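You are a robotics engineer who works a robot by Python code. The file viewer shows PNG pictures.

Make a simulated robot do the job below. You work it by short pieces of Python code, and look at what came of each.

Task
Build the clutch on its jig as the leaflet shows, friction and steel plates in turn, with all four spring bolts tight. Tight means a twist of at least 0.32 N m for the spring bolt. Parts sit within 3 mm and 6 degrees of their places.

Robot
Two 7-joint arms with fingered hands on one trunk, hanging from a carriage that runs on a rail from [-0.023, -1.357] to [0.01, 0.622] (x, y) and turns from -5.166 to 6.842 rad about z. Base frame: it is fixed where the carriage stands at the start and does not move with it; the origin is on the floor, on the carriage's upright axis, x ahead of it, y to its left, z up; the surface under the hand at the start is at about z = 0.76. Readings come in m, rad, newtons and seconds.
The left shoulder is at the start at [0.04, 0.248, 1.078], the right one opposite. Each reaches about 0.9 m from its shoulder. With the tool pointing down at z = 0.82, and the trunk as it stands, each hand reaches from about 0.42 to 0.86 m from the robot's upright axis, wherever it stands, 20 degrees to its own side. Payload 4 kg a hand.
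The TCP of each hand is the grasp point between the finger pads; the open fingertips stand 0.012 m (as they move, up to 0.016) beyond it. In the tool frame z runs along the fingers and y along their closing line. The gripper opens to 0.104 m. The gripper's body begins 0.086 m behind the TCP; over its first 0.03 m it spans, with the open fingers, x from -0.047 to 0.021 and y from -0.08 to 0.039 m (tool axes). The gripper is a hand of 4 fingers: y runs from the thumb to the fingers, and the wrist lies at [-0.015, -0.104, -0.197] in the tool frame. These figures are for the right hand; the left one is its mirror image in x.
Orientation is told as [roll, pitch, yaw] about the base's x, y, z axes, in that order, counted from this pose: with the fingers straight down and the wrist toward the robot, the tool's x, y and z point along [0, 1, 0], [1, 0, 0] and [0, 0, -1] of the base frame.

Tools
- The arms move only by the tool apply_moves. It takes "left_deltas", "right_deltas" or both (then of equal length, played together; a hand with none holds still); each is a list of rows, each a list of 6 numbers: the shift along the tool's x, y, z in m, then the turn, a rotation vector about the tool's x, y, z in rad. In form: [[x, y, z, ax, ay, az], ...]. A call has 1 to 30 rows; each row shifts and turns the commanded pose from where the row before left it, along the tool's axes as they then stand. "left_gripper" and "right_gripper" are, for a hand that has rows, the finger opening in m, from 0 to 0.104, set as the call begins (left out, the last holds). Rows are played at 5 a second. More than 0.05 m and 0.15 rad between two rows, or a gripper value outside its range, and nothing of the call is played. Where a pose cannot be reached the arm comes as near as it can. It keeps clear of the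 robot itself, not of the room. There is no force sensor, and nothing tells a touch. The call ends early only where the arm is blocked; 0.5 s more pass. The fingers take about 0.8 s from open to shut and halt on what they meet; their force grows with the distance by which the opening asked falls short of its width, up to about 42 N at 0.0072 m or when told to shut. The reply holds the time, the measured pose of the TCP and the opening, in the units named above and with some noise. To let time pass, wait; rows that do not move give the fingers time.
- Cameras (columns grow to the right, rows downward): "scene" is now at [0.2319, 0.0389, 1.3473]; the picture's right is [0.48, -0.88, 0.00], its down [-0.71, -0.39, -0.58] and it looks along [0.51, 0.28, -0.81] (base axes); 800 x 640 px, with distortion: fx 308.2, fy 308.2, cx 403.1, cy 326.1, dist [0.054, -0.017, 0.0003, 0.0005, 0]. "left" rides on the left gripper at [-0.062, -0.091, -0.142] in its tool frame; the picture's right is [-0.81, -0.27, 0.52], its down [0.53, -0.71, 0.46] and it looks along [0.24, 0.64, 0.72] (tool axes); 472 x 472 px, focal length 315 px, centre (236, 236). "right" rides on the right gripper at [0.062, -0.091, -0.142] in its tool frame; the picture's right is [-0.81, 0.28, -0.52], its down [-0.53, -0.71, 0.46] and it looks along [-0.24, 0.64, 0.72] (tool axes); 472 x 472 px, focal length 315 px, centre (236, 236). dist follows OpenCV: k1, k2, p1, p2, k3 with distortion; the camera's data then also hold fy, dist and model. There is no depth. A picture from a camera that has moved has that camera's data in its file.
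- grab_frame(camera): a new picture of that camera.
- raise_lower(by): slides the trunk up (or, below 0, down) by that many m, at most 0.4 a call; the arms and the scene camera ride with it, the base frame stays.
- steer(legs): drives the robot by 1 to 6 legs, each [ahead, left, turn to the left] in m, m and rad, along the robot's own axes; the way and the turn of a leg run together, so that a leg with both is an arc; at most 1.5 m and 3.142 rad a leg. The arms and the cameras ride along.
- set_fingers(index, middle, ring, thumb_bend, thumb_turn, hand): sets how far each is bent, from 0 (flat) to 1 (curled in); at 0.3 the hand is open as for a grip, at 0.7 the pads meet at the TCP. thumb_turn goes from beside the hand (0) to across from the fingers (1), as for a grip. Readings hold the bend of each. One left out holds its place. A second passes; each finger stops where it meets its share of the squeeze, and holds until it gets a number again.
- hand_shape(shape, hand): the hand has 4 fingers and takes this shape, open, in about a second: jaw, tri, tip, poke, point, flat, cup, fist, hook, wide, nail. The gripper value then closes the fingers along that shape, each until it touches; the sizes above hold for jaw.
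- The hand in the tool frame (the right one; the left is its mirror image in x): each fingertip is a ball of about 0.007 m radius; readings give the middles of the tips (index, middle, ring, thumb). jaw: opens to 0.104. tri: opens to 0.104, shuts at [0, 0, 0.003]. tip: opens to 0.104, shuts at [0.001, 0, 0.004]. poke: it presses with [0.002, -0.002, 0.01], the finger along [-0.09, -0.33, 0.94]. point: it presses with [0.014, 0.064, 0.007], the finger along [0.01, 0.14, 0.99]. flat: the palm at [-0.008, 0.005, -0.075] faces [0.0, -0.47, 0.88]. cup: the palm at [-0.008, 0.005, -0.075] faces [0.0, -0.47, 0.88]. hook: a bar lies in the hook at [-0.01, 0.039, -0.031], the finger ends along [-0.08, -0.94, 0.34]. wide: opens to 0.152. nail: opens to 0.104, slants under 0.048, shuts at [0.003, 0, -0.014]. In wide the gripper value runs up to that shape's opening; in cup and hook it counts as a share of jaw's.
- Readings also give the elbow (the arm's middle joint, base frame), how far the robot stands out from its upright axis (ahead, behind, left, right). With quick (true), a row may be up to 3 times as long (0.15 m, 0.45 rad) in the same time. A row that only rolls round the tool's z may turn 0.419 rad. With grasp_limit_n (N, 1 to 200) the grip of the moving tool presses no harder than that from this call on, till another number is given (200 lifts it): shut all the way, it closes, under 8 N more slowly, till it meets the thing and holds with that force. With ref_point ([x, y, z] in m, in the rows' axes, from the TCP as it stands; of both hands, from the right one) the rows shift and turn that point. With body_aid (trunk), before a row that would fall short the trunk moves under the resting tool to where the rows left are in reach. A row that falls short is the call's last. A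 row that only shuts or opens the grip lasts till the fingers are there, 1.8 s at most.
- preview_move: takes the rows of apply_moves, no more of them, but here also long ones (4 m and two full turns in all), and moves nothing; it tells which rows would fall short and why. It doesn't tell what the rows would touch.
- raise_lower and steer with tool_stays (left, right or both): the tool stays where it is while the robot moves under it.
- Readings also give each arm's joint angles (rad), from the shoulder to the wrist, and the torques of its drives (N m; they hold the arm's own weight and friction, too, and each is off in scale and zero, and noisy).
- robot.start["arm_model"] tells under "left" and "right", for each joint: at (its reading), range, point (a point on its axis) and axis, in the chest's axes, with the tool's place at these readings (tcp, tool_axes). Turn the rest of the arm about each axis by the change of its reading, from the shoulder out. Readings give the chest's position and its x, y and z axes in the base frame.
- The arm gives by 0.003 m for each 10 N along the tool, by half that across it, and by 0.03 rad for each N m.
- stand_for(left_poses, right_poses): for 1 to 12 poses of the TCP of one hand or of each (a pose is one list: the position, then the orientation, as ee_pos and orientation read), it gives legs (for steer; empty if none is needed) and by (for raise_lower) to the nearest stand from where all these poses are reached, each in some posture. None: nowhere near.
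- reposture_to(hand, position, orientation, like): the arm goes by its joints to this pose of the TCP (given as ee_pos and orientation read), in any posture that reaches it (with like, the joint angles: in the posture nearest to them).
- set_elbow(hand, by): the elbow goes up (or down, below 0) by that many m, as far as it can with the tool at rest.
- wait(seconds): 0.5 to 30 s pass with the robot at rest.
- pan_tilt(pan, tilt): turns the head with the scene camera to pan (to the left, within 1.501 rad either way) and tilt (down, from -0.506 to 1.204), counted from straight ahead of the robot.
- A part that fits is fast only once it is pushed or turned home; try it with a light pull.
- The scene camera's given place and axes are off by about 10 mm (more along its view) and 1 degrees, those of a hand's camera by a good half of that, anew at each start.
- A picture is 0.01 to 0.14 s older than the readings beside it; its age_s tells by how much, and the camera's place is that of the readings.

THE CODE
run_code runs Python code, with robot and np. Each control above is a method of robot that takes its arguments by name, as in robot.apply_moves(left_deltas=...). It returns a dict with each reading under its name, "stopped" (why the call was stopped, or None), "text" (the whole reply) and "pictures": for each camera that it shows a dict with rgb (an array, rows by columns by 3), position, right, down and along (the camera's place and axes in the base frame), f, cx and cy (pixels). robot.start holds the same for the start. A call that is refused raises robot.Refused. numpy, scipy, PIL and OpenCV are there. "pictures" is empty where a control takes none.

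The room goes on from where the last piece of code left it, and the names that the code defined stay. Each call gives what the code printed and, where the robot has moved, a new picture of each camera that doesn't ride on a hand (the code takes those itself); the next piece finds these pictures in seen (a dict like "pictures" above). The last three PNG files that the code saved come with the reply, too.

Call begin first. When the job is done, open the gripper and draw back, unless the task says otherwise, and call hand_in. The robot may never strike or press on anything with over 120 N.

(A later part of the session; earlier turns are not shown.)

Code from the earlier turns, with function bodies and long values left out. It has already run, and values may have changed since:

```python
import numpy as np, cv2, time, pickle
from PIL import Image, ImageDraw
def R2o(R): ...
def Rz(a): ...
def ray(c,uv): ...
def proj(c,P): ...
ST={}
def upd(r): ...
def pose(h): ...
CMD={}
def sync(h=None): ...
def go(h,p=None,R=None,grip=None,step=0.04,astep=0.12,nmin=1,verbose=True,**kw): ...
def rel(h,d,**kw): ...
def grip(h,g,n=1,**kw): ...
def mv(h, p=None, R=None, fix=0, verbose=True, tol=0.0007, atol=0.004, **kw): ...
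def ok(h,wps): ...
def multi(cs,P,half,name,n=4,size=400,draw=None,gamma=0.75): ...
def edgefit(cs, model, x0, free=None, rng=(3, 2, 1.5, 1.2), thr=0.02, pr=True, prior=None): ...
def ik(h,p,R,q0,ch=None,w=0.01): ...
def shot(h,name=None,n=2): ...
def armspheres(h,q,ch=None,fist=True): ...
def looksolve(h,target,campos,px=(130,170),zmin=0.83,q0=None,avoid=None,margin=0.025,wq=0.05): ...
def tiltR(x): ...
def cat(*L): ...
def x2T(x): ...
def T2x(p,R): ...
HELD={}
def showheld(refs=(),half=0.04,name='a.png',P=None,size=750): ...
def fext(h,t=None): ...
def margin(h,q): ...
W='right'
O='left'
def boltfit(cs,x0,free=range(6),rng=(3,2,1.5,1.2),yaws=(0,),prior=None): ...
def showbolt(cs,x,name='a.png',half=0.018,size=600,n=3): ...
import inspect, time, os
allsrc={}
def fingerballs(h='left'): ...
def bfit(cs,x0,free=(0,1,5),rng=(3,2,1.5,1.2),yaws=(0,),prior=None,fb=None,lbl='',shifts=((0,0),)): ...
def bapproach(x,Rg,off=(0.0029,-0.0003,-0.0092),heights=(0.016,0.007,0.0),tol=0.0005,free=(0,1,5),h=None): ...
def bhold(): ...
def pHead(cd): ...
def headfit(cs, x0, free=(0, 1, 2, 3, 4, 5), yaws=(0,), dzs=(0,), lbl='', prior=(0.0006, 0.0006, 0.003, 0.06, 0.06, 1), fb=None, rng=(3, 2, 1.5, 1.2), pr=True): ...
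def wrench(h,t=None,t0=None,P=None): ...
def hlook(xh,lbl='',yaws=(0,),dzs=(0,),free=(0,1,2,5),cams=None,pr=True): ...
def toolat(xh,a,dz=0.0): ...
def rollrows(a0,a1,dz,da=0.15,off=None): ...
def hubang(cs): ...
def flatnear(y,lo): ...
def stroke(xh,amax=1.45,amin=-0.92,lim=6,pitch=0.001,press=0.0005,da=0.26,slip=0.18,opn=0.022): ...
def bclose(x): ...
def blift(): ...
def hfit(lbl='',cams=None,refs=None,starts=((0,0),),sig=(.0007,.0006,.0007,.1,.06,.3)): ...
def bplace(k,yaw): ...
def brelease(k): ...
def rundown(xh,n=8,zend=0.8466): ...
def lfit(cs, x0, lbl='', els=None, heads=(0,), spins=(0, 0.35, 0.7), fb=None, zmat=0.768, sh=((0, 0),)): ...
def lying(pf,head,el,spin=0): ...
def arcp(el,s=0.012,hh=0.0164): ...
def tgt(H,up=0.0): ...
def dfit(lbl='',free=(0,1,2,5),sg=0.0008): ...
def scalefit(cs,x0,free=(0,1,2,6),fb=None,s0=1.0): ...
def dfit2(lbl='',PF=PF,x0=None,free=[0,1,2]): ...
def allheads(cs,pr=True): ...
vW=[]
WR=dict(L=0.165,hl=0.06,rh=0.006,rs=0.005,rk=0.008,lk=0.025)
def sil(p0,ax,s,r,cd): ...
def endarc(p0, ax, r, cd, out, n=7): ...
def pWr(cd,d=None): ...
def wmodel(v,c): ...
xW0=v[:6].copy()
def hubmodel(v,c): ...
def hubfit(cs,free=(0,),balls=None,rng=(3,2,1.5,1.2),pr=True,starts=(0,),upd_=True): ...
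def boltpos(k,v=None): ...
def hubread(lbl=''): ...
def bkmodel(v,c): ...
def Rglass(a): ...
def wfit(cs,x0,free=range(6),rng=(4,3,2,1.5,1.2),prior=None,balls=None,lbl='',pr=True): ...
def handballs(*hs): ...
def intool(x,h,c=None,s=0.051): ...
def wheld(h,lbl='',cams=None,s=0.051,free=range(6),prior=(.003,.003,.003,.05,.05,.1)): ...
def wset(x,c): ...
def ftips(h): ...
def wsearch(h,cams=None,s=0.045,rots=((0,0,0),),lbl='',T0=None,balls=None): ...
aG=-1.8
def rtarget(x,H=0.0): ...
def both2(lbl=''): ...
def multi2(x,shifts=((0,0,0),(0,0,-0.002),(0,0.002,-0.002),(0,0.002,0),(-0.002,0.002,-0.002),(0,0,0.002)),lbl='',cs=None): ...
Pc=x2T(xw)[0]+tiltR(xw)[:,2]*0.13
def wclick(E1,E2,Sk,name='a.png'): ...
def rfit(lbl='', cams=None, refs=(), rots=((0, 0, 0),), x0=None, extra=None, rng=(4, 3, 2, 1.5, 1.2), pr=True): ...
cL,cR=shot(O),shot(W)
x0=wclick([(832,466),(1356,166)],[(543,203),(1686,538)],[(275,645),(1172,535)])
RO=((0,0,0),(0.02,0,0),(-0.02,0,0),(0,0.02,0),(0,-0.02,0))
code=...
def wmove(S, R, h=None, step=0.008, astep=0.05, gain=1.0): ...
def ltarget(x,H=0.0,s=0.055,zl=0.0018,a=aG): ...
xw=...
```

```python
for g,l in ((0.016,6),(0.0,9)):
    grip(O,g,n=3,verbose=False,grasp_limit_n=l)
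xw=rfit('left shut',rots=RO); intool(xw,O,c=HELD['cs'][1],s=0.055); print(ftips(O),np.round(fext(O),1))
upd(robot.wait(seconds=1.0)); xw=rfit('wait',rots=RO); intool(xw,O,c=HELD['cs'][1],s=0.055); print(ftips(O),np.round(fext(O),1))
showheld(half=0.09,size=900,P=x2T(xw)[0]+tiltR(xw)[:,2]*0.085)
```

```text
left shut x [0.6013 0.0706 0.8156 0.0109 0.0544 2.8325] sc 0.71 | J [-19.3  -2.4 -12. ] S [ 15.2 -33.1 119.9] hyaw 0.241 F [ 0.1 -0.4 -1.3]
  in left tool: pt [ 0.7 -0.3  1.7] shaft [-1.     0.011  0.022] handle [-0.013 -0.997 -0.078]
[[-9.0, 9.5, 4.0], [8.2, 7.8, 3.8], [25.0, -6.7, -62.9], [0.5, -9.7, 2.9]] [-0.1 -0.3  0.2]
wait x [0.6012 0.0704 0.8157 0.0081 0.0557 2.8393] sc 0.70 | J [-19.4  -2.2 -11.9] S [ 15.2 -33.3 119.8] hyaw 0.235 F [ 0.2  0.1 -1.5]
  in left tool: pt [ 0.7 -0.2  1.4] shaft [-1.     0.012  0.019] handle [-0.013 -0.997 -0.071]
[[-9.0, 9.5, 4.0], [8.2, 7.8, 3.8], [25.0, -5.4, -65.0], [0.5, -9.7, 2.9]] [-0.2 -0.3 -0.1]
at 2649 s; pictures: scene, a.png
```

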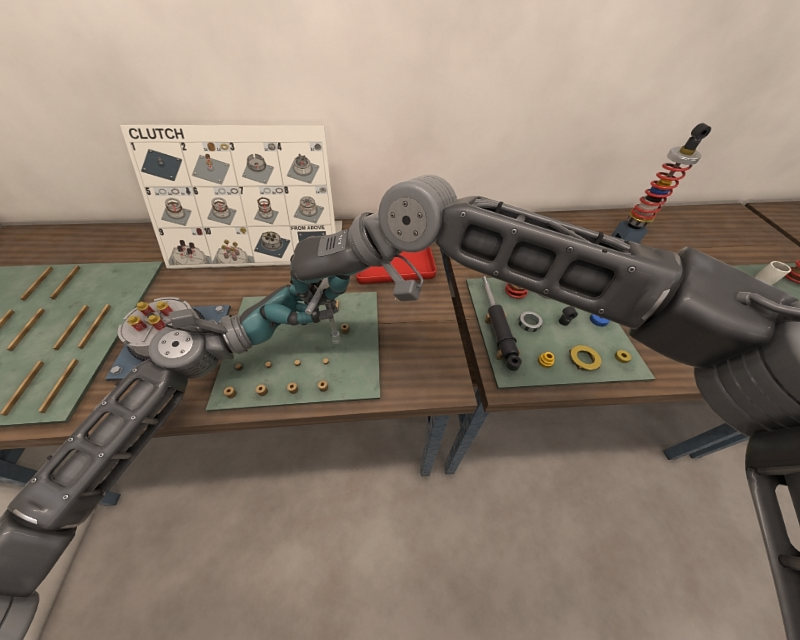

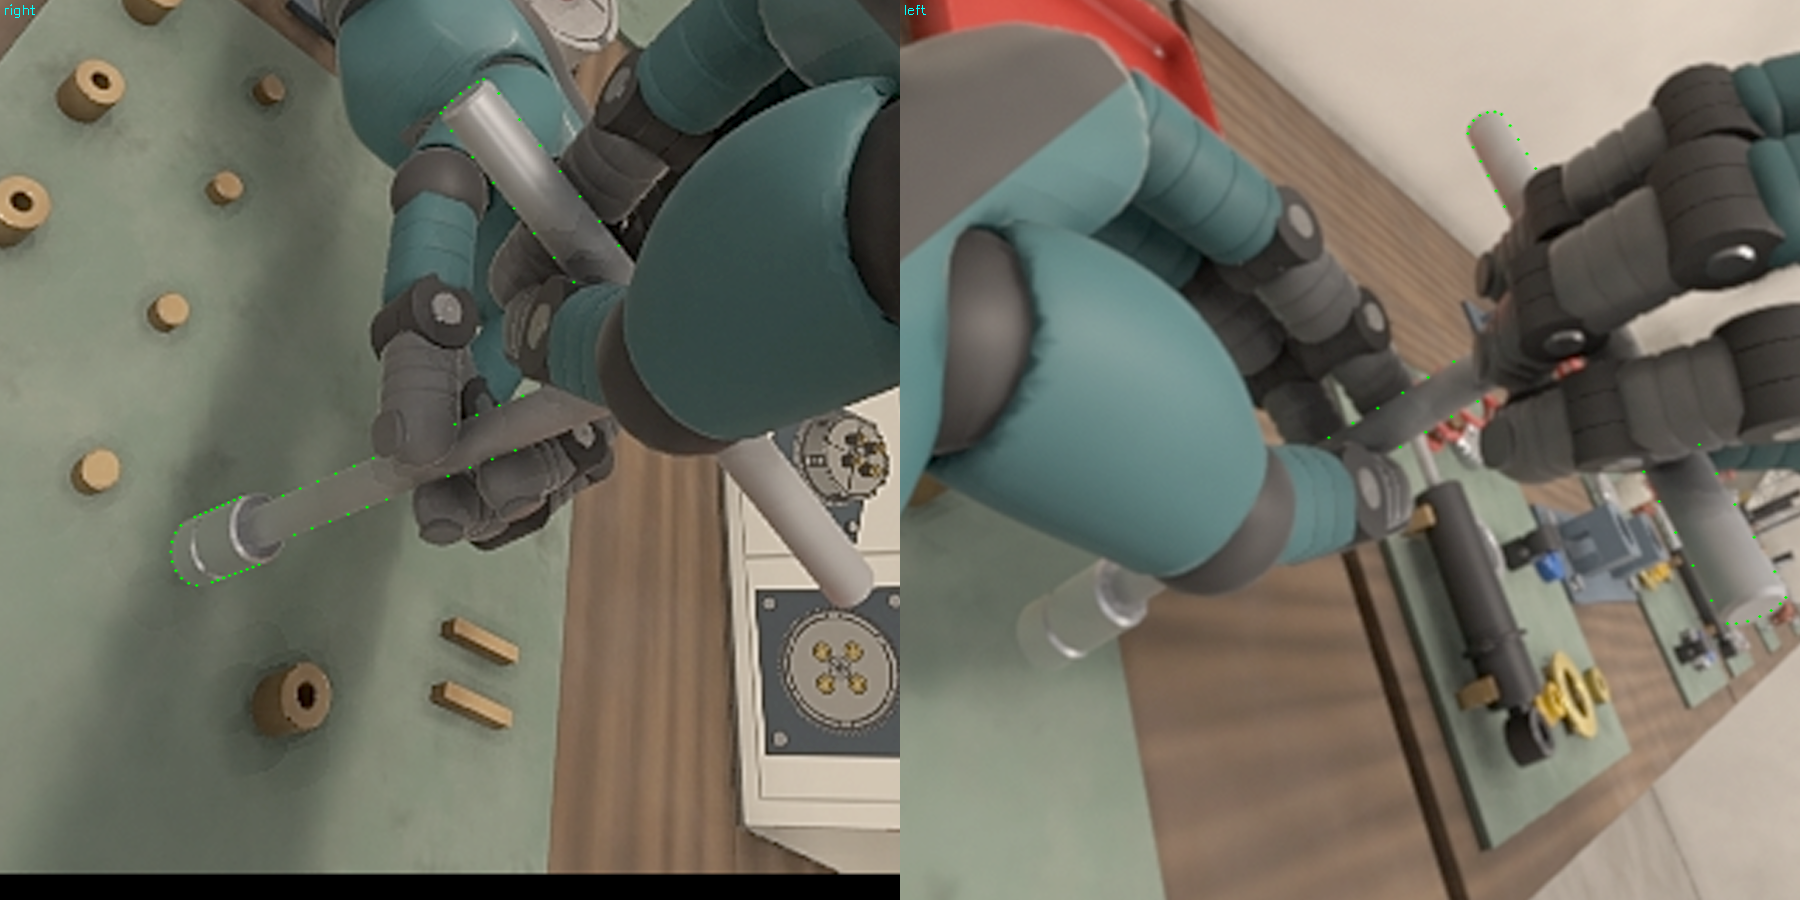

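```python
wset(xw,HELD['cs'][1]); sync(W); grip(W,0.032,n=3,verbose=False,grasp_limit_n=8); print(ftips(W),ftips(O),np.round(fext(O),1))
SH5=((0,0,0),(0.002,0,0),(-0.002,0,0),(0,0.002,0),(0,-0.002,0))
xw=multi2(xw,shifts=SH5,lbl='open'); intool(xw,O,s=0.055)
RWT=np.diag([1,-1,-1.]); JT=np.array([-0.0025,0.0,-0.0072])
if HELD['sc']>0.45:
    for H,n in ((0.008,1),(0.0,4)):
        for i in range(n):
            pt,Rt=HELD['cs'][1]['tool']; tp_,tR=rtarget(xw,H); e=tp_-pt; et=Rt.T@e
            if i>0 and abs(et[0])<0.001 and abs(et[1])<0.001 and abs(et[2])<0.0007: break
            CMD[W]=(pt.copy(),Rt.copy()); go(W,pt+e*(1 if i==0 else 0.75),tR,step=0.005,astep=0.05,verbose=False); xw=multi2(xw,shifts=SH5,lbl='H%.0f'%(H*1000)); assert HELD['sc']>0.4
intool(xw,O,s=0.055); showheld(half=0.09,size=900,P=x2T(xw)[0]+tiltR(xw)[:,2]*0.1)
```

```text
[[6.0, 22.9, 4.0], [-11.1, 22.8, 4.6], [-27.7, 23.5, 0.1], [0.5, -23.0, 3.0]] [[-9.8, 7.7, 3.6], [8.2, 7.8, 3.8], [25.3, -4.4, -65.2], [0.5, -9.7, 2.9]] [ 0.1  0.4 -1.4]
open [ 0.6012  0.0672  0.8152 -0.0352  0.0572  2.8328] J [0.6092 0.0721 0.9546] sc 0.72
  in right tool: pt [-19.2   0.4 -10.8] shaft [-0.244  0.264 -0.933] handle [ 0.955  0.232 -0.184]
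  in left tool: pt [ 1.  -0.3  1.1] shaft [-1.     0.003 -0.023] handle [-0.001 -0.997 -0.079]
H8 [ 0.5993  0.0676  0.8161 -0.0351  0.077   2.8304] J [0.61   0.0725 0.9553] sc 0.60
  in right tool: pt [-4.2 -1.2  0.4] shaft [-0.021  0.004 -1.   ] handle [ 1.     0.002 -0.021]
H0 [ 0.6     0.0679  0.8163 -0.0292  0.0726  2.8306] J [0.6101 0.072  0.9556] sc 0.62
  in right tool: pt [-2.1 -0.8 -9.2] shaft [-0.004 -0.003 -1.   ] handle [ 1.     0.004 -0.004]
H0 [ 0.5999  0.0669  0.8159 -0.03    0.0747  2.8294] J [0.6103 0.0711 0.9551] sc 0.60
  in right tool: pt [-2.4  0.6 -7.2] shaft [ 0.006 -0.003 -1.   ] handle [ 1.    -0.002  0.006]
  in left tool: pt [ 0.3 -0.   1.8] shaft [-1.     0.021 -0.022] handle [-0.019 -0.996 -0.083]
at 2654 s; pictures: scene, a.png
```

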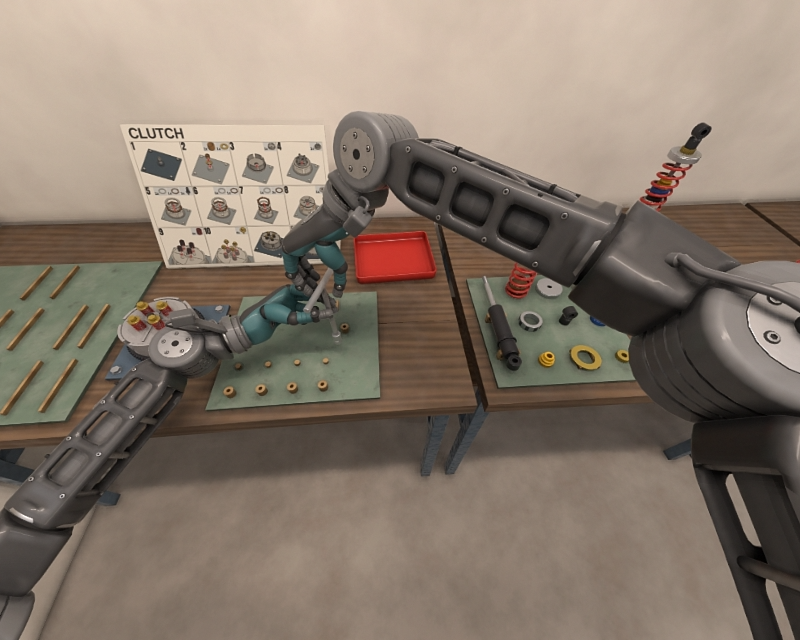

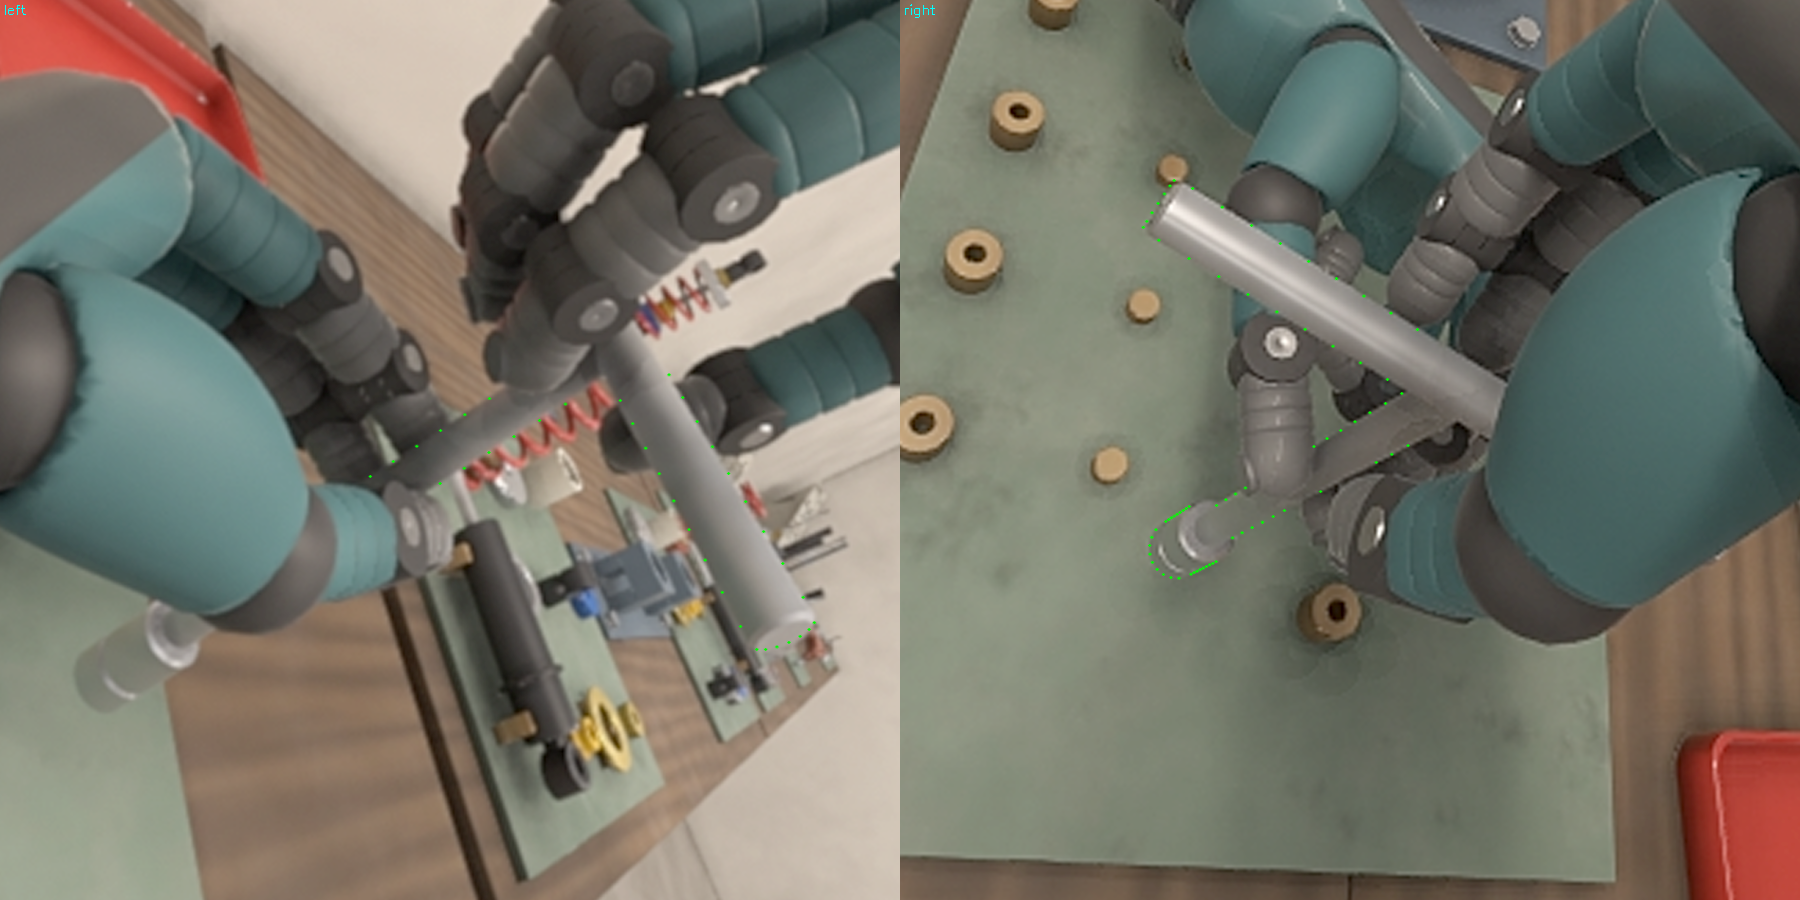

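```python
for g,l in ((0.016,6),(0.0,9)):
    grip(W,g,n=3,verbose=False,grasp_limit_n=l); xw=multi2(xw,shifts=SH5,lbl=str(g)); print(ftips(W),np.round(fext(W),1),np.round(fext(O),1))
wset(xw,HELD['cs'][1]); sync(O); grip(O,0.03,n=2,verbose=False,grasp_limit_n=8)
xw=rfit('alone',rots=RO); print(ftips(W)); upd(robot.wait(seconds=2)); xw=rfit('wait',rots=RO); print(ftips(W))
showheld(half=0.09,size=900,P=x2T(xw)[0]+tiltR(xw)[:,2]*0.1)
```

```text
0.016 [ 0.5998  0.0671  0.8159 -0.0293  0.0753  2.8324] J [0.6103 0.0712 0.9551] sc 0.59
  in right tool: pt [-2.5  0.6 -6.9] shaft [ 0.005 -0.003 -1.   ] handle [ 1.    -0.005  0.005]
[[6.2, 14.8, 3.7], [-10.5, 15.2, 4.1], [-27.5, 16.4, 0.6], [0.4, -15.7, 2.9]] [-0.1 -0.1 -0.4] [ 0.3 -0.2 -1.5]
0.0 [ 0.5964  0.0666  0.8159 -0.0295  0.0848  2.7141] J [0.6082 0.0707 0.9551] sc 0.35
  in right tool: pt [-1.9 -0.4 -7.1] shaft [-0.004 -0.001 -1.   ] handle [ 0.994  0.112 -0.004]
[[6.0, 6.7, 4.0], [-10.9, 7.7, 2.7], [-28.5, 5.2, -0.9], [1.2, -6.7, 2.3]] [ 0.8  0.5 -2.5] [ 0.7 -1.5  0.2]
alone x [ 0.602   0.0691  0.817  -0.0034  0.0471  2.7149] sc 0.34 | J [-2.3 -1.3 -8.2] S [ -5.6   4.  131.3] hyaw 0.111 F [-0.2 -0.4 -1.4]
[[6.0, 6.7, 4.0], [-10.9, 7.7, 2.7], [-28.5, 5.2, -0.9], [1.2, -6.7, 2.3]]
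wait x [ 0.5994  0.0631  0.817  -0.0488  0.064   2.7   ] sc 0.35 | J [-2.1 -1.1 -7.9] S [ -5.1  -2.6 131.8] hyaw 0.127 F [-0.1 -0.2 -1.8]
[[5.3, 6.7, 2.8], [-10.9, 7.7, 2.7], [-27.5, 4.3, 0.1], [0.2, -7.6, 3.3]]
at 2661 s; pictures: scene, a.png
```

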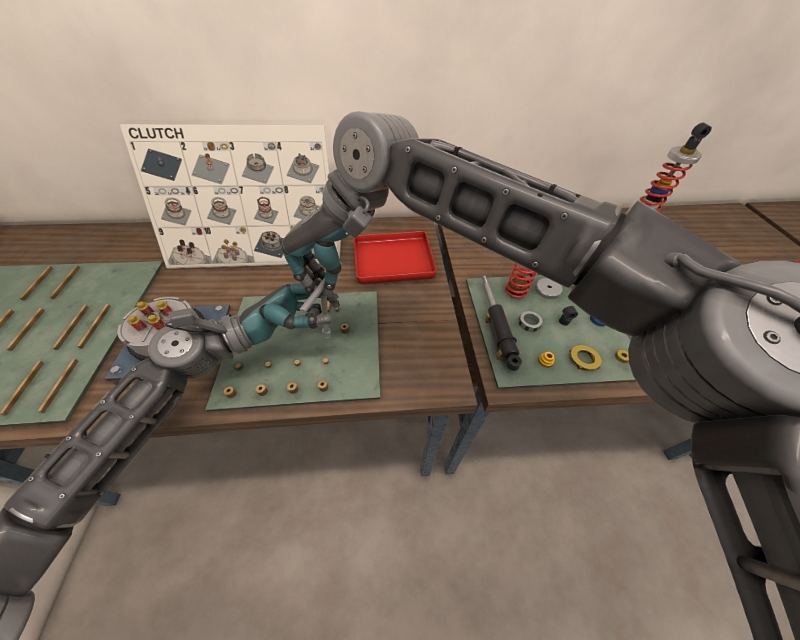

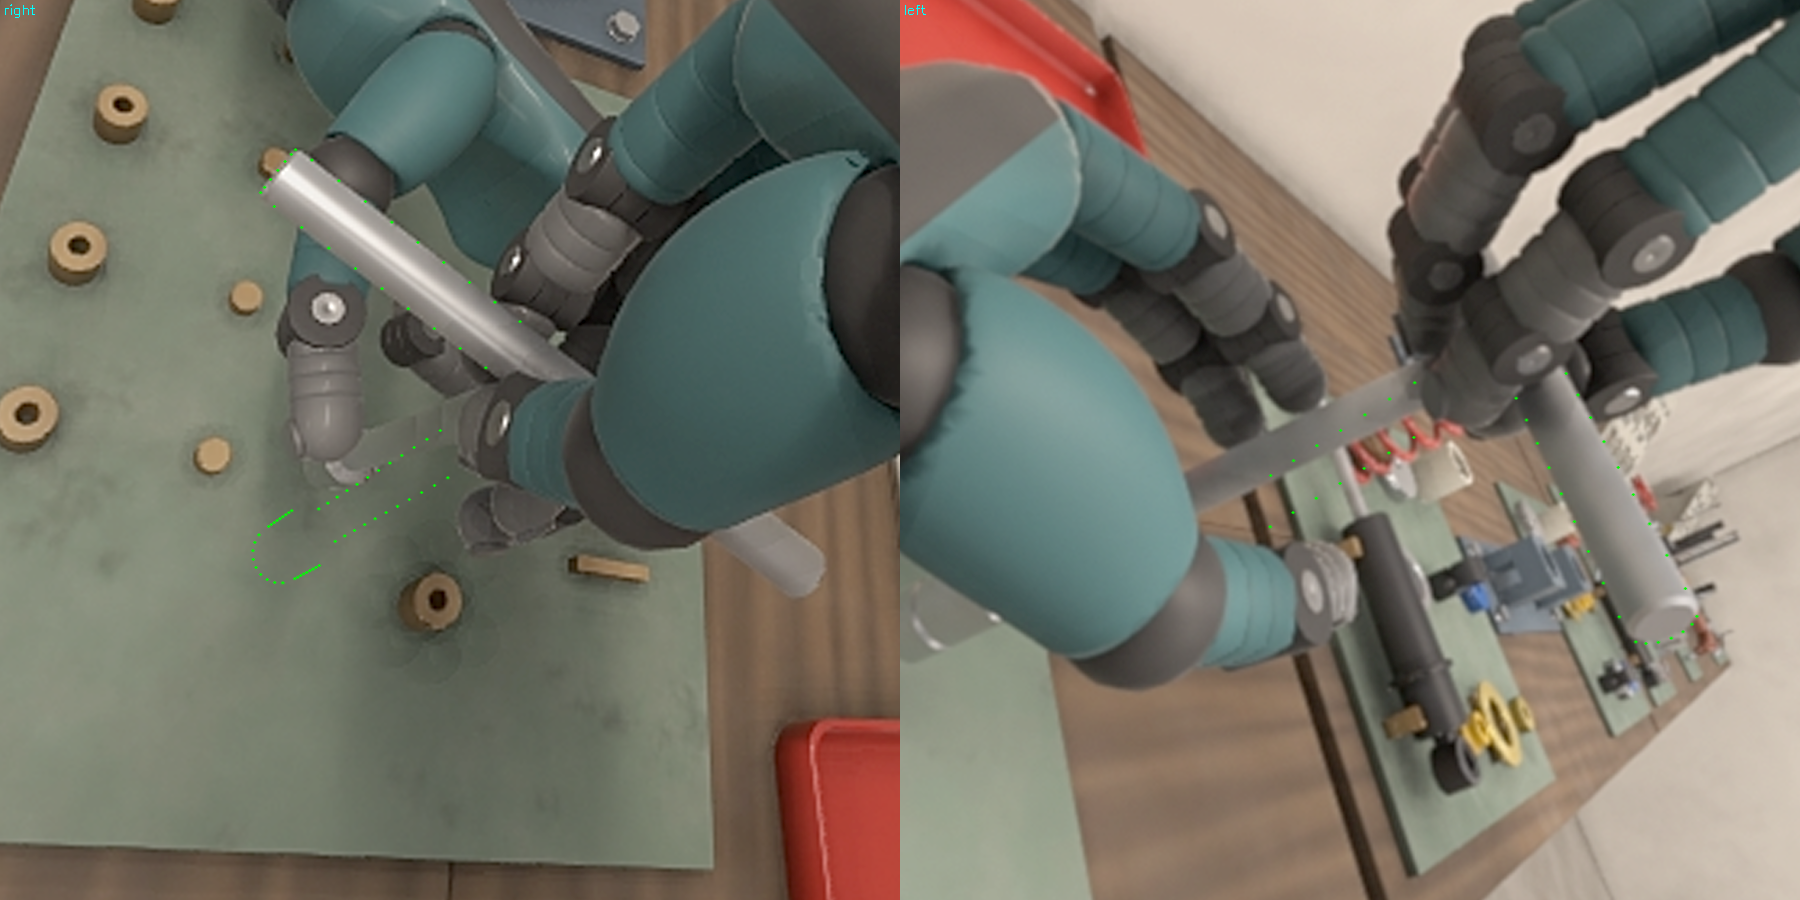

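```python
sync(O); Rl=CMD[O][1]; rel(O,-Rl[:,2]*0.06+[0,0,0.012],step=0.012,verbose=False)
RW=[(a,b,0) for a in (-0.3,-0.25,-0.2,-0.15,0.15,0.2,0.25,0.3) for b in (-0.06,0,0.06)]
xw=rfit('wide',rots=RW); xw=rfit('again',rots=RO); upd(robot.wait(seconds=2)); xw=rfit('wait',rots=RO); print(ftips(W))
showheld(half=0.10,size=900,P=x2T(xw)[0]+tiltR(xw)[:,2]*0.08)
```

```text
wide x [ 0.6159  0.0915  0.8191  0.1576 -0.0518  2.695 ] sc 0.52 | J [-2.5 -1.3 -8.5] S [-11.8  29.3 127.5] hyaw 0.130 F [-0.2 -0.3 -1.6]
again x [ 0.6159  0.0916  0.8191  0.1582 -0.0518  2.6936] sc 0.53 | J [-2.5 -1.4 -8.5] S [-11.8  29.3 127.5] hyaw 0.132 F [-0.2 -0.3 -1.6]
wait x [ 0.6159  0.0913  0.8194  0.159  -0.0529  2.6901] sc 0.52 | J [-2.4 -1.7 -8.8] S [-11.8  29.2 127.1] hyaw 0.135 F [-0.3 -0.2 -1.7]
[[6.9, 5.8, 3.2], [-10.8, 6.8, 3.4], [-27.5, 4.3, 0.1], [0.2, -7.6, 3.3]]
at 2664 s; pictures: scene, a.png
```

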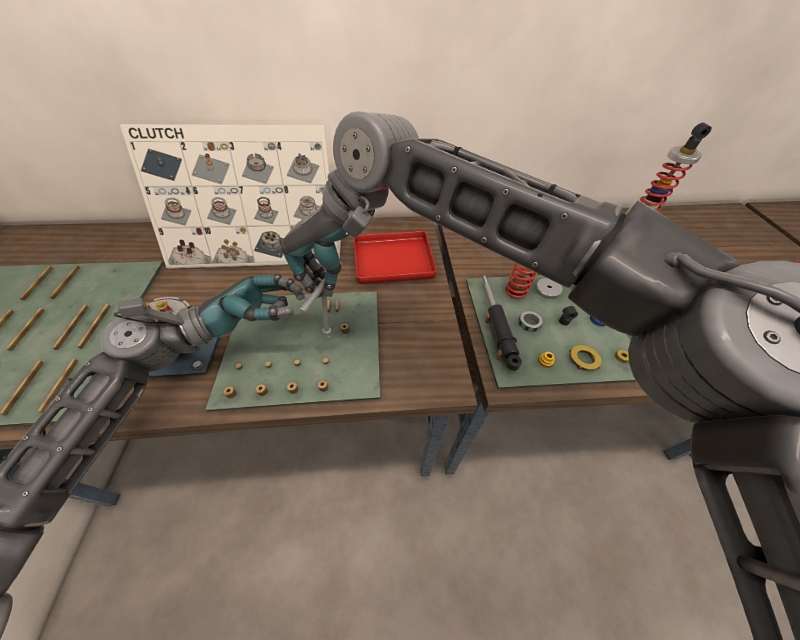

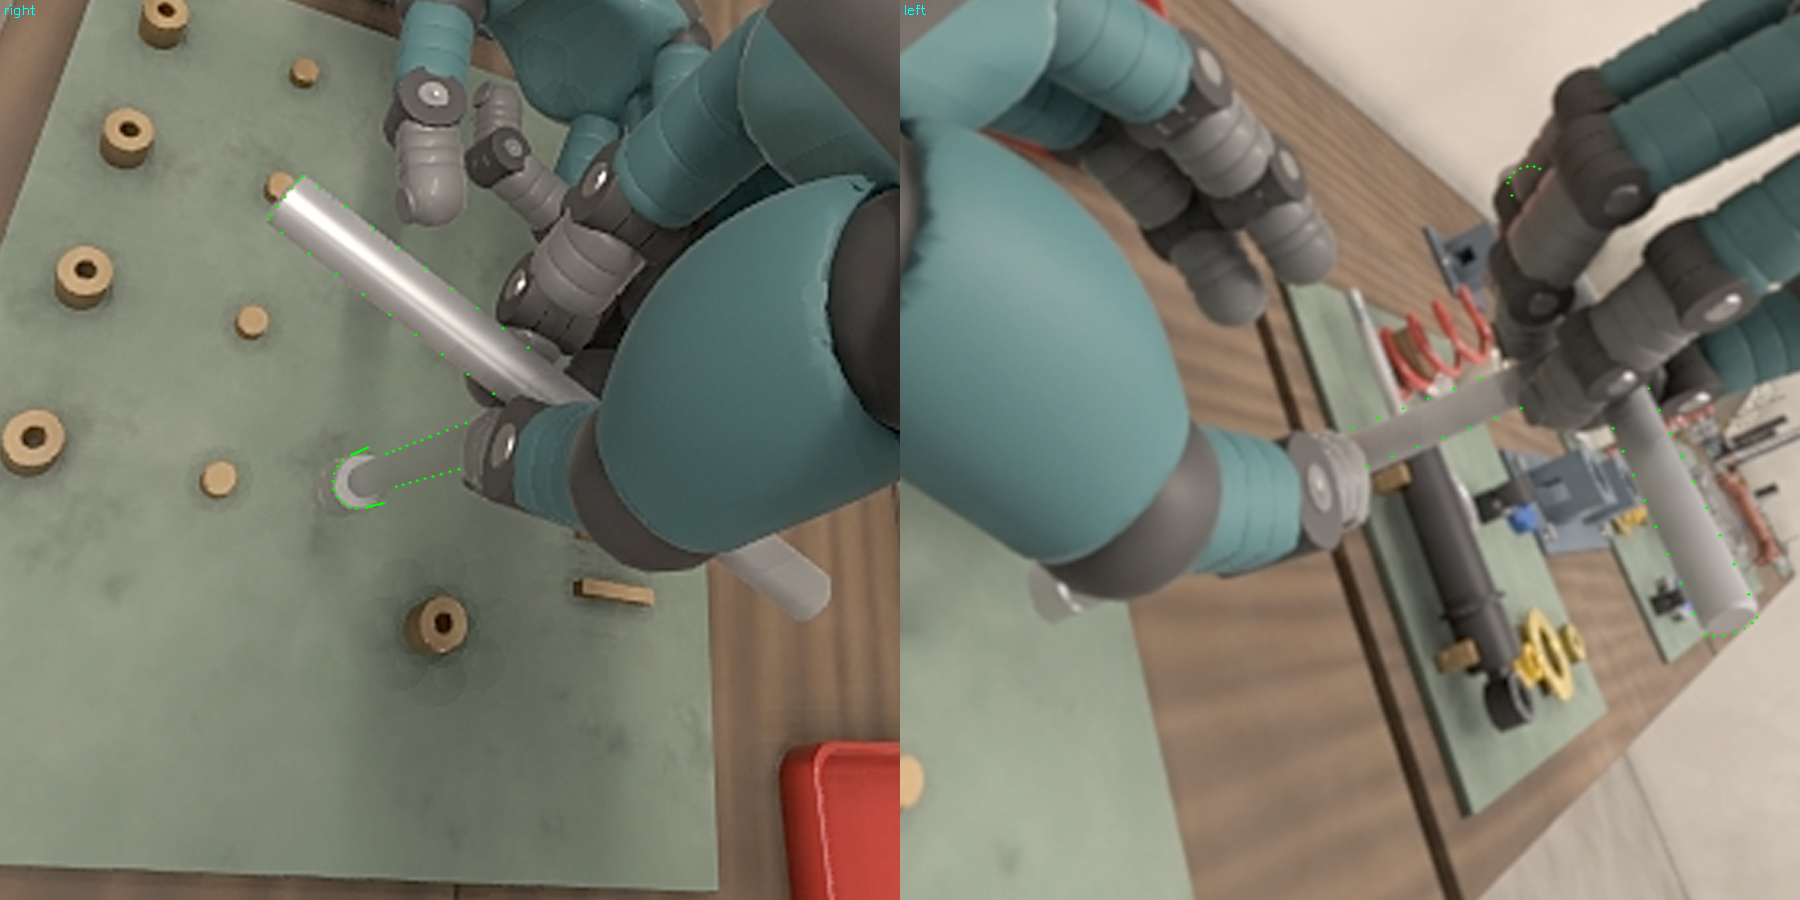

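```python
code='''
def pWr(cd,d=None):
    d=d or WR; L,hl,rh,rs,rk,lk=[d[k] for k in('L','hl','rh','rs','rk','lk')]; o=np.zeros(3); top=np.array([0,0,L]); Z=[0,0,1.]; X=[1.,0,0]
    s0=lk+0.003+(rk-rs)*max(0,(cd[2]-lk)/np.hypot(cd[0],cd[1]))*0.0
    P=sil(o,Z,np.linspace(0.002,lk-0.002,9),rk,cd)+sil(o,Z,np.linspace(lk+0.010,L-0.015,16),rs,cd)
    P+=sil(top,X,np.r_[np.linspace(-hl+0.003,-0.012,9),np.linspace(0.012,hl-0.003,9)],rh,cd)
    P+=[endarc(o,Z,rk,cd,-1,9),endarc(top+[hl,0,0],X,rh,cd,1),endarc(top-[hl,0,0],X,rh,cd,-1)]
    if cd[2]>lk+0.02 and 'zg' in d:
        P+=[endarc(np.array([0,0,d['zg']]),Z,rk,cd,-1,9),endarc(np.array([0,0,d['zs']]),Z,rk,cd,-1,9)]
    return cat(*P)
'''
open('/workdir/runs/start0/lib31.py','a').write(code); exec(code)
def wm2(v,c):
    R=tiltR(v); d=dict(WR,zg=v[6],zs=v[7]); P,T=pWr(R.T@(c['position']-v[:3]),d); return v[:3]+P@R.T,T@R.T
v=edgefit(vW,wm2,np.r_[xW0,0.0085,0.0225],free=[6,7],rng=(2,1.5,1.2)); WR.update(zg=v[6],zs=v[7])
ims=[]
for c in vW: multi([('w',c)],[0.67,-0.087,0.768],0.025,'_t.png',n=1,size=600,draw=[wm2(v,c)[0]]); ims.append(np.array(Image.open('_t.png')))
os.remove('_t.png'); Image.fromarray(np.hstack(ims)).save('b.png')
xw=rfit('model2',rots=RO)
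S=np.array([0.57,0.04,0.95]); d=np.array([0.1,0.62,-0.78]); d/=np.linalg.norm(d); hxx=Rz(2.75)[:,0]; hxx=hxx-d*(hxx@d); hxx/=np.linalg.norm(hxx); Rw=np.stack([hxx,np.cross(-d,hxx),-d],1)
Rr=Rw@HELD['T'][1].T; pr_=S-Rr@HELD['T'][0]; print(pr_,R2o(Rr)); qr,e=ik(W,pr_,Rr,np.array(ST[W+'_joint angles'])); print(np.round(qr,2),e,margin(W,qr).min())
pl,Rl,ql=looksolve(O,S,S+0.14*np.array([-0.35,0.85,-0.38]),zmin=0.80,avoid=qr); X,r=armspheres(O,ql); print(np.round(np.c_[X,r],3))
Wp=np.array([S-d*s for s in np.linspace(0,0.14,8)]); print((np.linalg.norm(X[:,None]-Wp[None],axis=2)-r[:,None]).min())
```

```text
fit [ 0.6822 -0.0867  0.7671  0.1507 -1.5794  1.6706  0.0093  0.0241] n 324 med 0.22
model2 x [ 0.6137  0.0906  0.8186  0.1492 -0.0348  2.707 ] sc 0.51 | J [-2.6 -1.  -8.4] S [-10.   27.9 128.1] hyaw 0.117 F [-0.3 -0.2 -1.7]
[ 0.5538 -0.0413  1.052 ] [ 0.0981 -0.4687  1.3428]
[ 1.77  0.75 -1.43  1.53  2.41 -0.96 -0.66] 1.2461726406328006e-05 0.45
look p [0.6608 0.0604 0.9597] o [ 0.6393 -1.0993 -1.5533] cam [0.5205 0.1615 0.9092] px [335. 166.] q [ 0.89  0.69 -0.82  1.59  2.66 -0.39 -1.79] cost 0.044
[[0.633 0.055 0.979 0.012]
 [0.631 0.087 0.996 0.03 ]
 [0.646 0.097 1.001 0.03 ]
 [0.624 0.116 0.955 0.025]
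 [0.612 0.138 0.989 0.04 ]
 [0.591 0.181 0.966 0.045]
 [0.552 0.255 0.943 0.07 ]
 [0.515 0.177 0.908 0.035]
 [0.26  0.439 0.87  0.07 ]
 [0.318 0.402 0.884 0.06 ]
 [0.377 0.366 0.899 0.055]
 [0.435 0.329 0.914 0.05 ]
 [0.493 0.292 0.928 0.05 ]]
0.05896718293481164
at 2664 s; pictures: b.png
```

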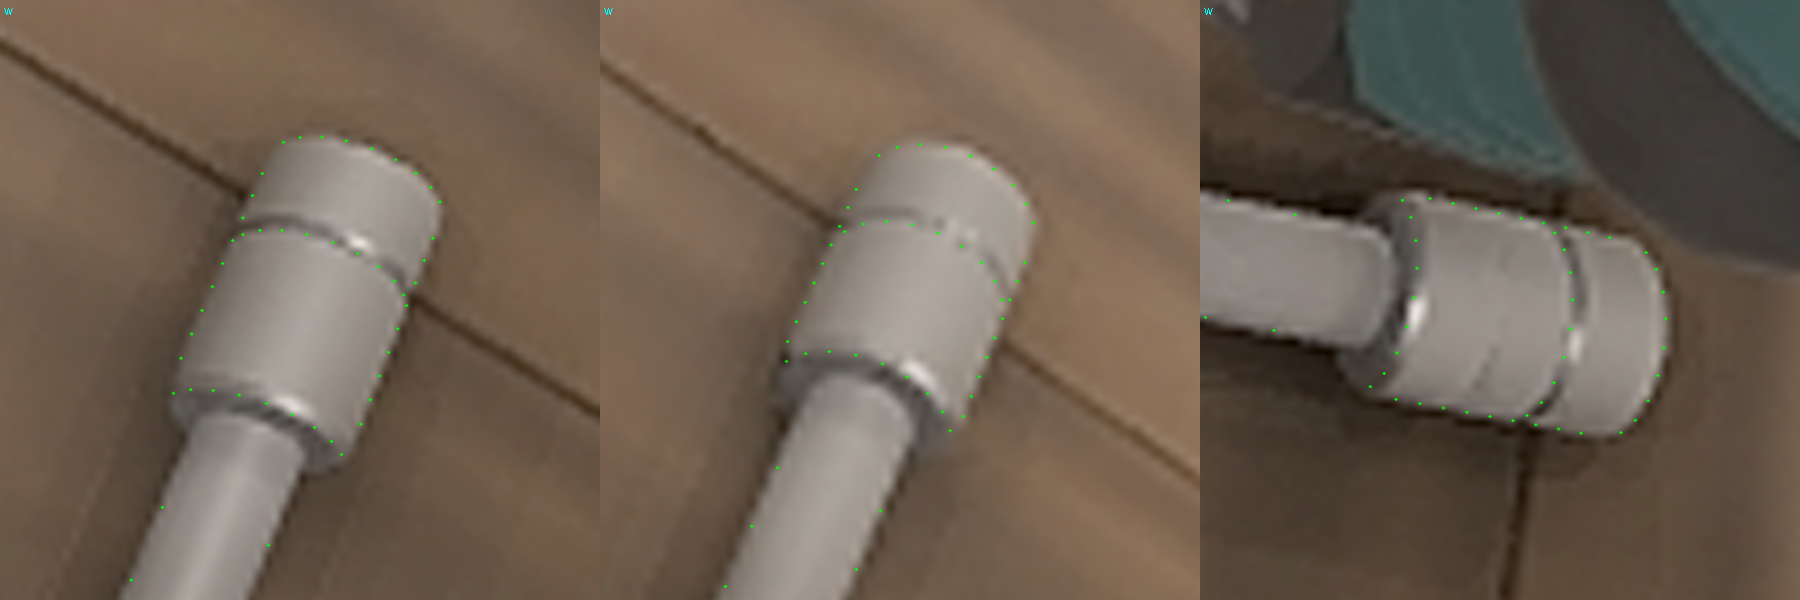

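```python
import inspect
print(pose(W)[0],R2o(pose(W)[1]),pose(O)[0],R2o(pose(O)[1]))
print('pr_',pr_,R2o(Rr),'pl',pl,R2o(Rl),ql)
print(ST['left_joint angles'],ST['right_joint angles'])
print(HELD['T'])
cs=[shot(W),shot(O)]
sc_=robot.grab_frame(camera='scene')['pictures']['scene']
Image.fromarray(np.hstack([cs[0]['rgb'],cs[1]['rgb']])).save('a.png'); Image.fromarray(sc_['rgb']).save('b.png')
print([k for k in ST])
```

```text
[0.6053 0.0712 0.9484] [0.068 0.054 1.258] [0.62   0.13   0.9127] [-1.594  0.046 -0.232]
pr_ [ 0.5538 -0.0413  1.052 ] [ 0.0981 -0.4687  1.3428] pl [0.6608 0.0604 0.9597] [ 0.6393 -1.0993 -1.5533] [ 0.8905  0.6903 -0.8192  1.594   2.6623 -0.387  -1.7928]
[0.752, 0.747, -0.663, 1.461, 2.351, -0.78, 0.307] [1.88, 0.161, -1.724, 1.023, 2.187, -1.129, -0.442]
(array([-0.01  ,  0.0279,  0.1281]), array([[ 0.9927,  0.108 ,  0.0533],
       [ 0.1168, -0.9715, -0.2064],
       [ 0.0294,  0.2111, -0.977 ]]))
['stopped', 'time_s', 'left_ee_pos', 'left_orientation', 'left_finger_gap', 'left_shape', 'left_bend', 'left_fingertips', 'left_joint angles', 'left_joint torques', 'left_elbow', 'right_ee_pos', 'right_orientation', 'right_finger_gap', 'right_shape', 'right_bend', 'right_fingertips', 'right_joint angles', 'right_joint torques', 'right_elbow', 'trunk travel left (down, up)', 'robot x, y, heading', 'stands out', 'chest position', 'chest axes', 'head pan, tilt', 'arm_model', "left joints allow a turn about the tool's z of", 'right hand out of reach, approached as far as the arm can', "right joints allow a turn about the tool's z of"]
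at 2664 s; pictures: a.png, b.png
```

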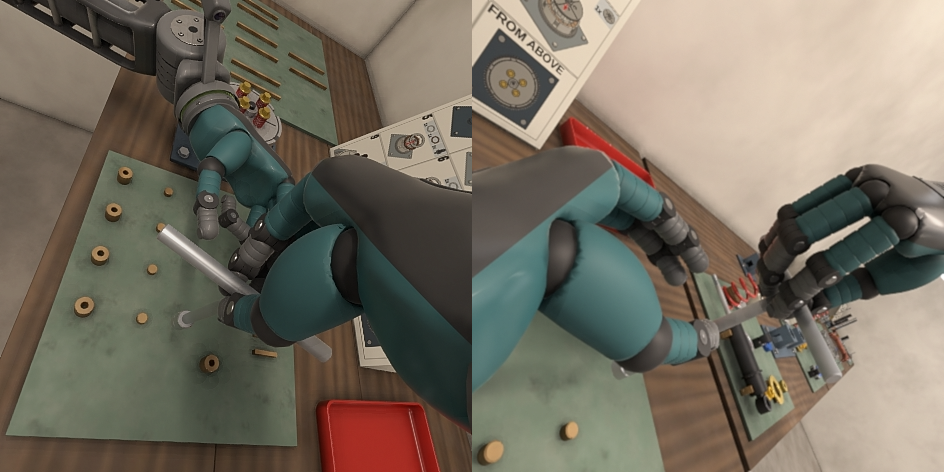

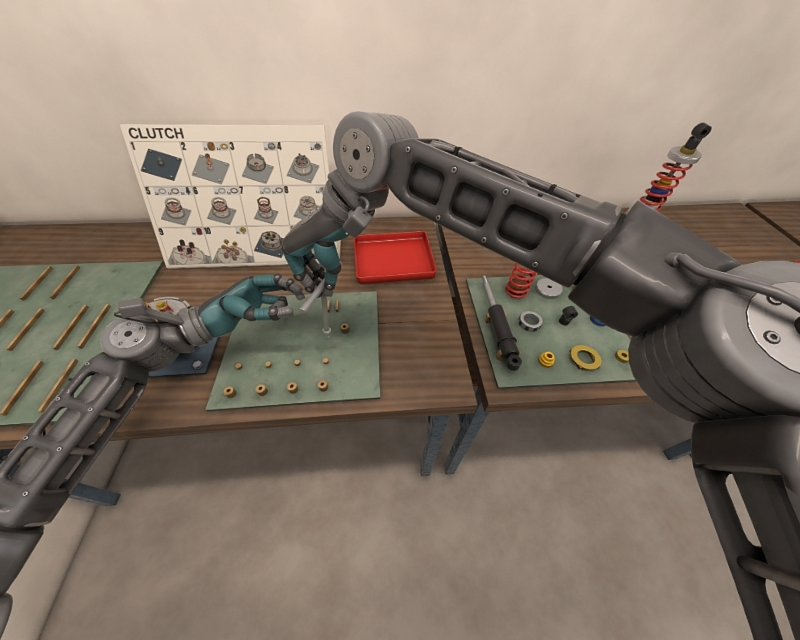

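```python
p0,Ra=pose(W)
if ok(W,[(p0+[0,-0.04,0.04],Ra),(pr_,Rr)]):
    mv(W,p0+[0,-0.04,0.04],Ra,step=0.012); mv(W,pr_,Rr,step=0.012,astep=0.05)
upd(robot.hand_shape(shape='fist',hand=O)); sync(O)
p0,Ra=pose(O)
print(ok(O,[(p0+[0,0,0.04],Ra),(pl,Rl)]))
print(ftips(W))
```

```text
right p [0.6065 0.0315 0.9914] o [0.068 0.054 1.258] gap 0.0014 err mm [1.2 0.3 3. ] mrad [0. 0. 0.] t 2665.7
right p [ 0.5533 -0.0415  1.0521] o [ 0.097 -0.472  1.347] gap 0.0008 err mm [-0.5 -0.2  0.1] mrad [ 3. -2.  4.] t 2668.3
True
[[6.2, 6.0, 3.8], [-10.8, 7.0, 3.9], [-27.5, 4.3, 0.1], [-0.4, -7.6, 1.9]]
at 2670 s; pictures: scene
```

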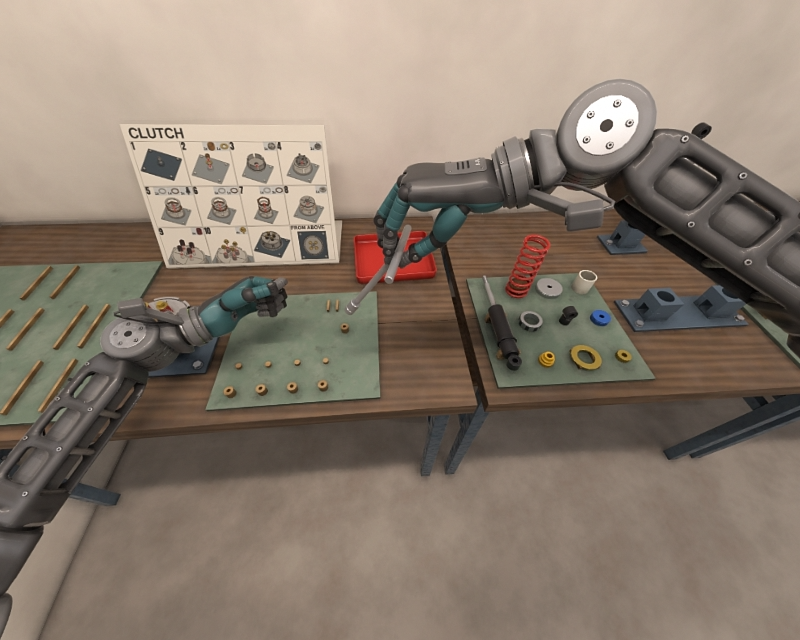

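```python
p0,Ra=pose(O)
# check the swept path against the table/clutch and the wrench
mv(O,p0+[0,0,0.04],Ra,step=0.02); mv(O,pl,Rl,step=0.02,astep=0.08)
x=rfit('look',rots=RO)
p,R=x2T(x); print(p,R[:,2])
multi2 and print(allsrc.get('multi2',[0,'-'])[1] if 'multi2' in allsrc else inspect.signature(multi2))
cs=HELD['cs']
multi([(c['cam'],c) for c in cs],p,0.015,'a.png',n=2,size=700)
Image.fromarray(np.hstack([c['rgb'] for c in cs])).save('b.png')
```

```text
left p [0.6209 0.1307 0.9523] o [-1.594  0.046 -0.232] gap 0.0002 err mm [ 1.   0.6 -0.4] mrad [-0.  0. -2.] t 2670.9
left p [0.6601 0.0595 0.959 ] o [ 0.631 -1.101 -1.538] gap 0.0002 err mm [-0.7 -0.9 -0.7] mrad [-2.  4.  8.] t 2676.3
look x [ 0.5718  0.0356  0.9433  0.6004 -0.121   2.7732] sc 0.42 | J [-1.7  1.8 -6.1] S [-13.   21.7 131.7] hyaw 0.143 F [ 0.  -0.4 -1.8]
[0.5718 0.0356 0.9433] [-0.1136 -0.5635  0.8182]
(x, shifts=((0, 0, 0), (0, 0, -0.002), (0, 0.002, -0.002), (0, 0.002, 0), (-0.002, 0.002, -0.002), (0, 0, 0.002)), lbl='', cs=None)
at 2676 s; pictures: scene, a.png, b.png
```

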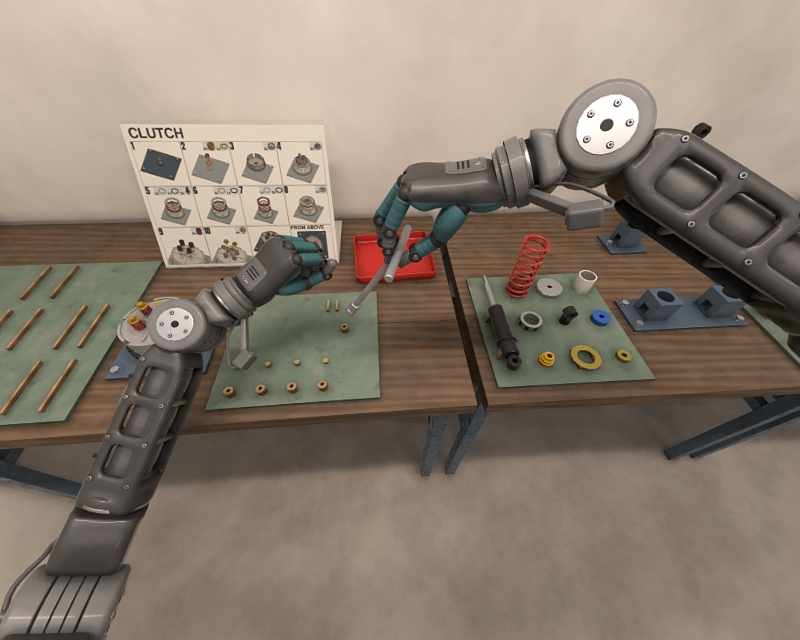

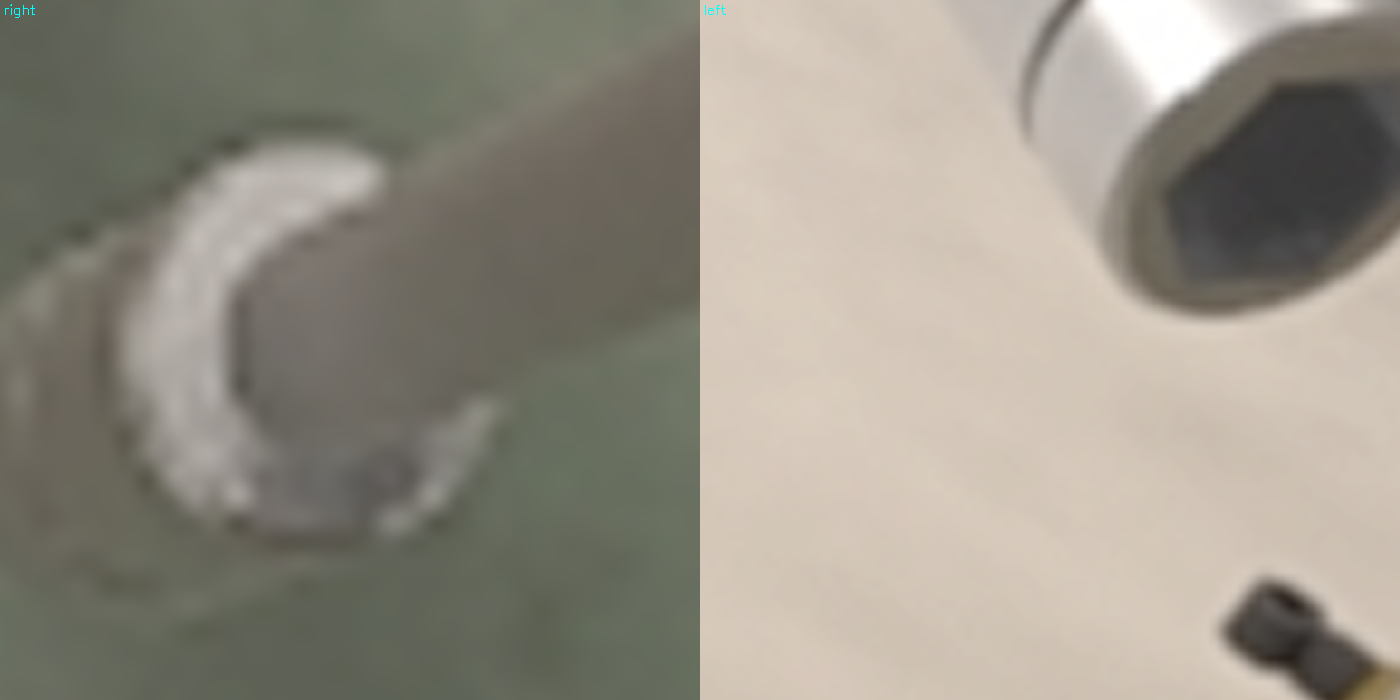

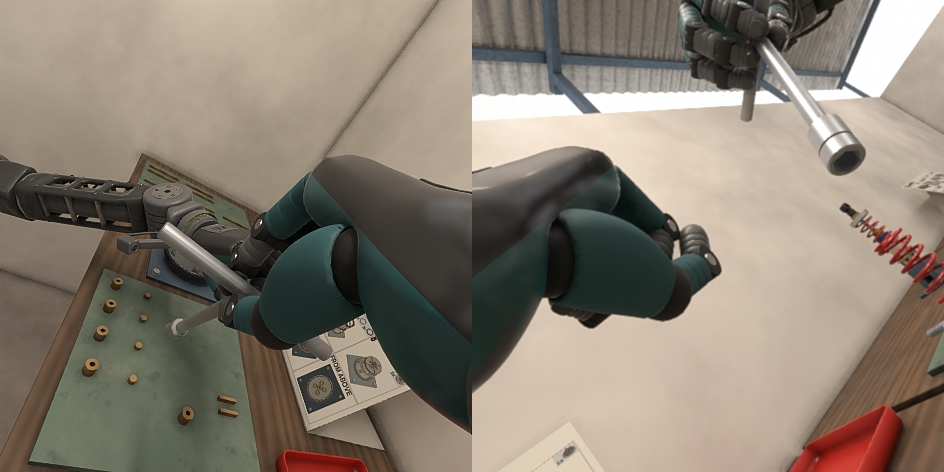

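```python
cs=HELD['cs']; cR=[c for c in cs if c['cam']==W][0]; cL=[c for c in cs if c['cam']==O][0]
def tri2(pairs):
    A=np.zeros((3,3));b=np.zeros(3)
    for c,uv in pairs:
        d=ray(c,uv)[0]; M=np.eye(3)-np.outer(d,d); A+=M; b+=M@c['position']
    P=np.linalg.solve(A,b); return P,[np.round(proj(c,P)-uv,1) for c,uv in pairs]
Sm,e=tri2([(cL,(846.5-472,159.5)),(cR,(174,328))]); print(Sm,e)
p,R=x2T(HELD['x']); J=p+R[:,2]*WR['L']; z=J-Sm; print(np.linalg.norm(z)); z/=np.linalg.norm(z); xx=R[:,0]-z*(R[:,0]@z); xx/=np.linalg.norm(xx)
x=rfit('look',x0=T2x(Sm,np.stack([xx,np.cross(z,xx),z],1)),rots=RO)
p,R=x2T(x); cs=HELD['cs']
hexd=[p+np.array([[0.0059*np.cos(a),0.0059*np.sin(a),0] for a in np.arange(6)*np.pi/3])@R.T]
multi([(c['cam'],c) for c in cs],p,0.015,'a.png',n=2,size=700,draw=hexd+[p+R[:,0]*0.01])
showheld(half=0.09,size=700)
```

```text
[0.5631 0.0307 0.9423] [array([-5.6,  1. ]), array([-2. ,  1.2])]
0.13708321675304724
look x [ 0.5624  0.0287  0.9413  0.5648 -0.0538  2.8177] sc 0.60 | J [-1.5 -0.1 -8.8] S [ -5.2  12.9 130.2] hyaw 0.111 F [ 0.  -0.4 -1.8]
at 2676 s; pictures: a.png
```

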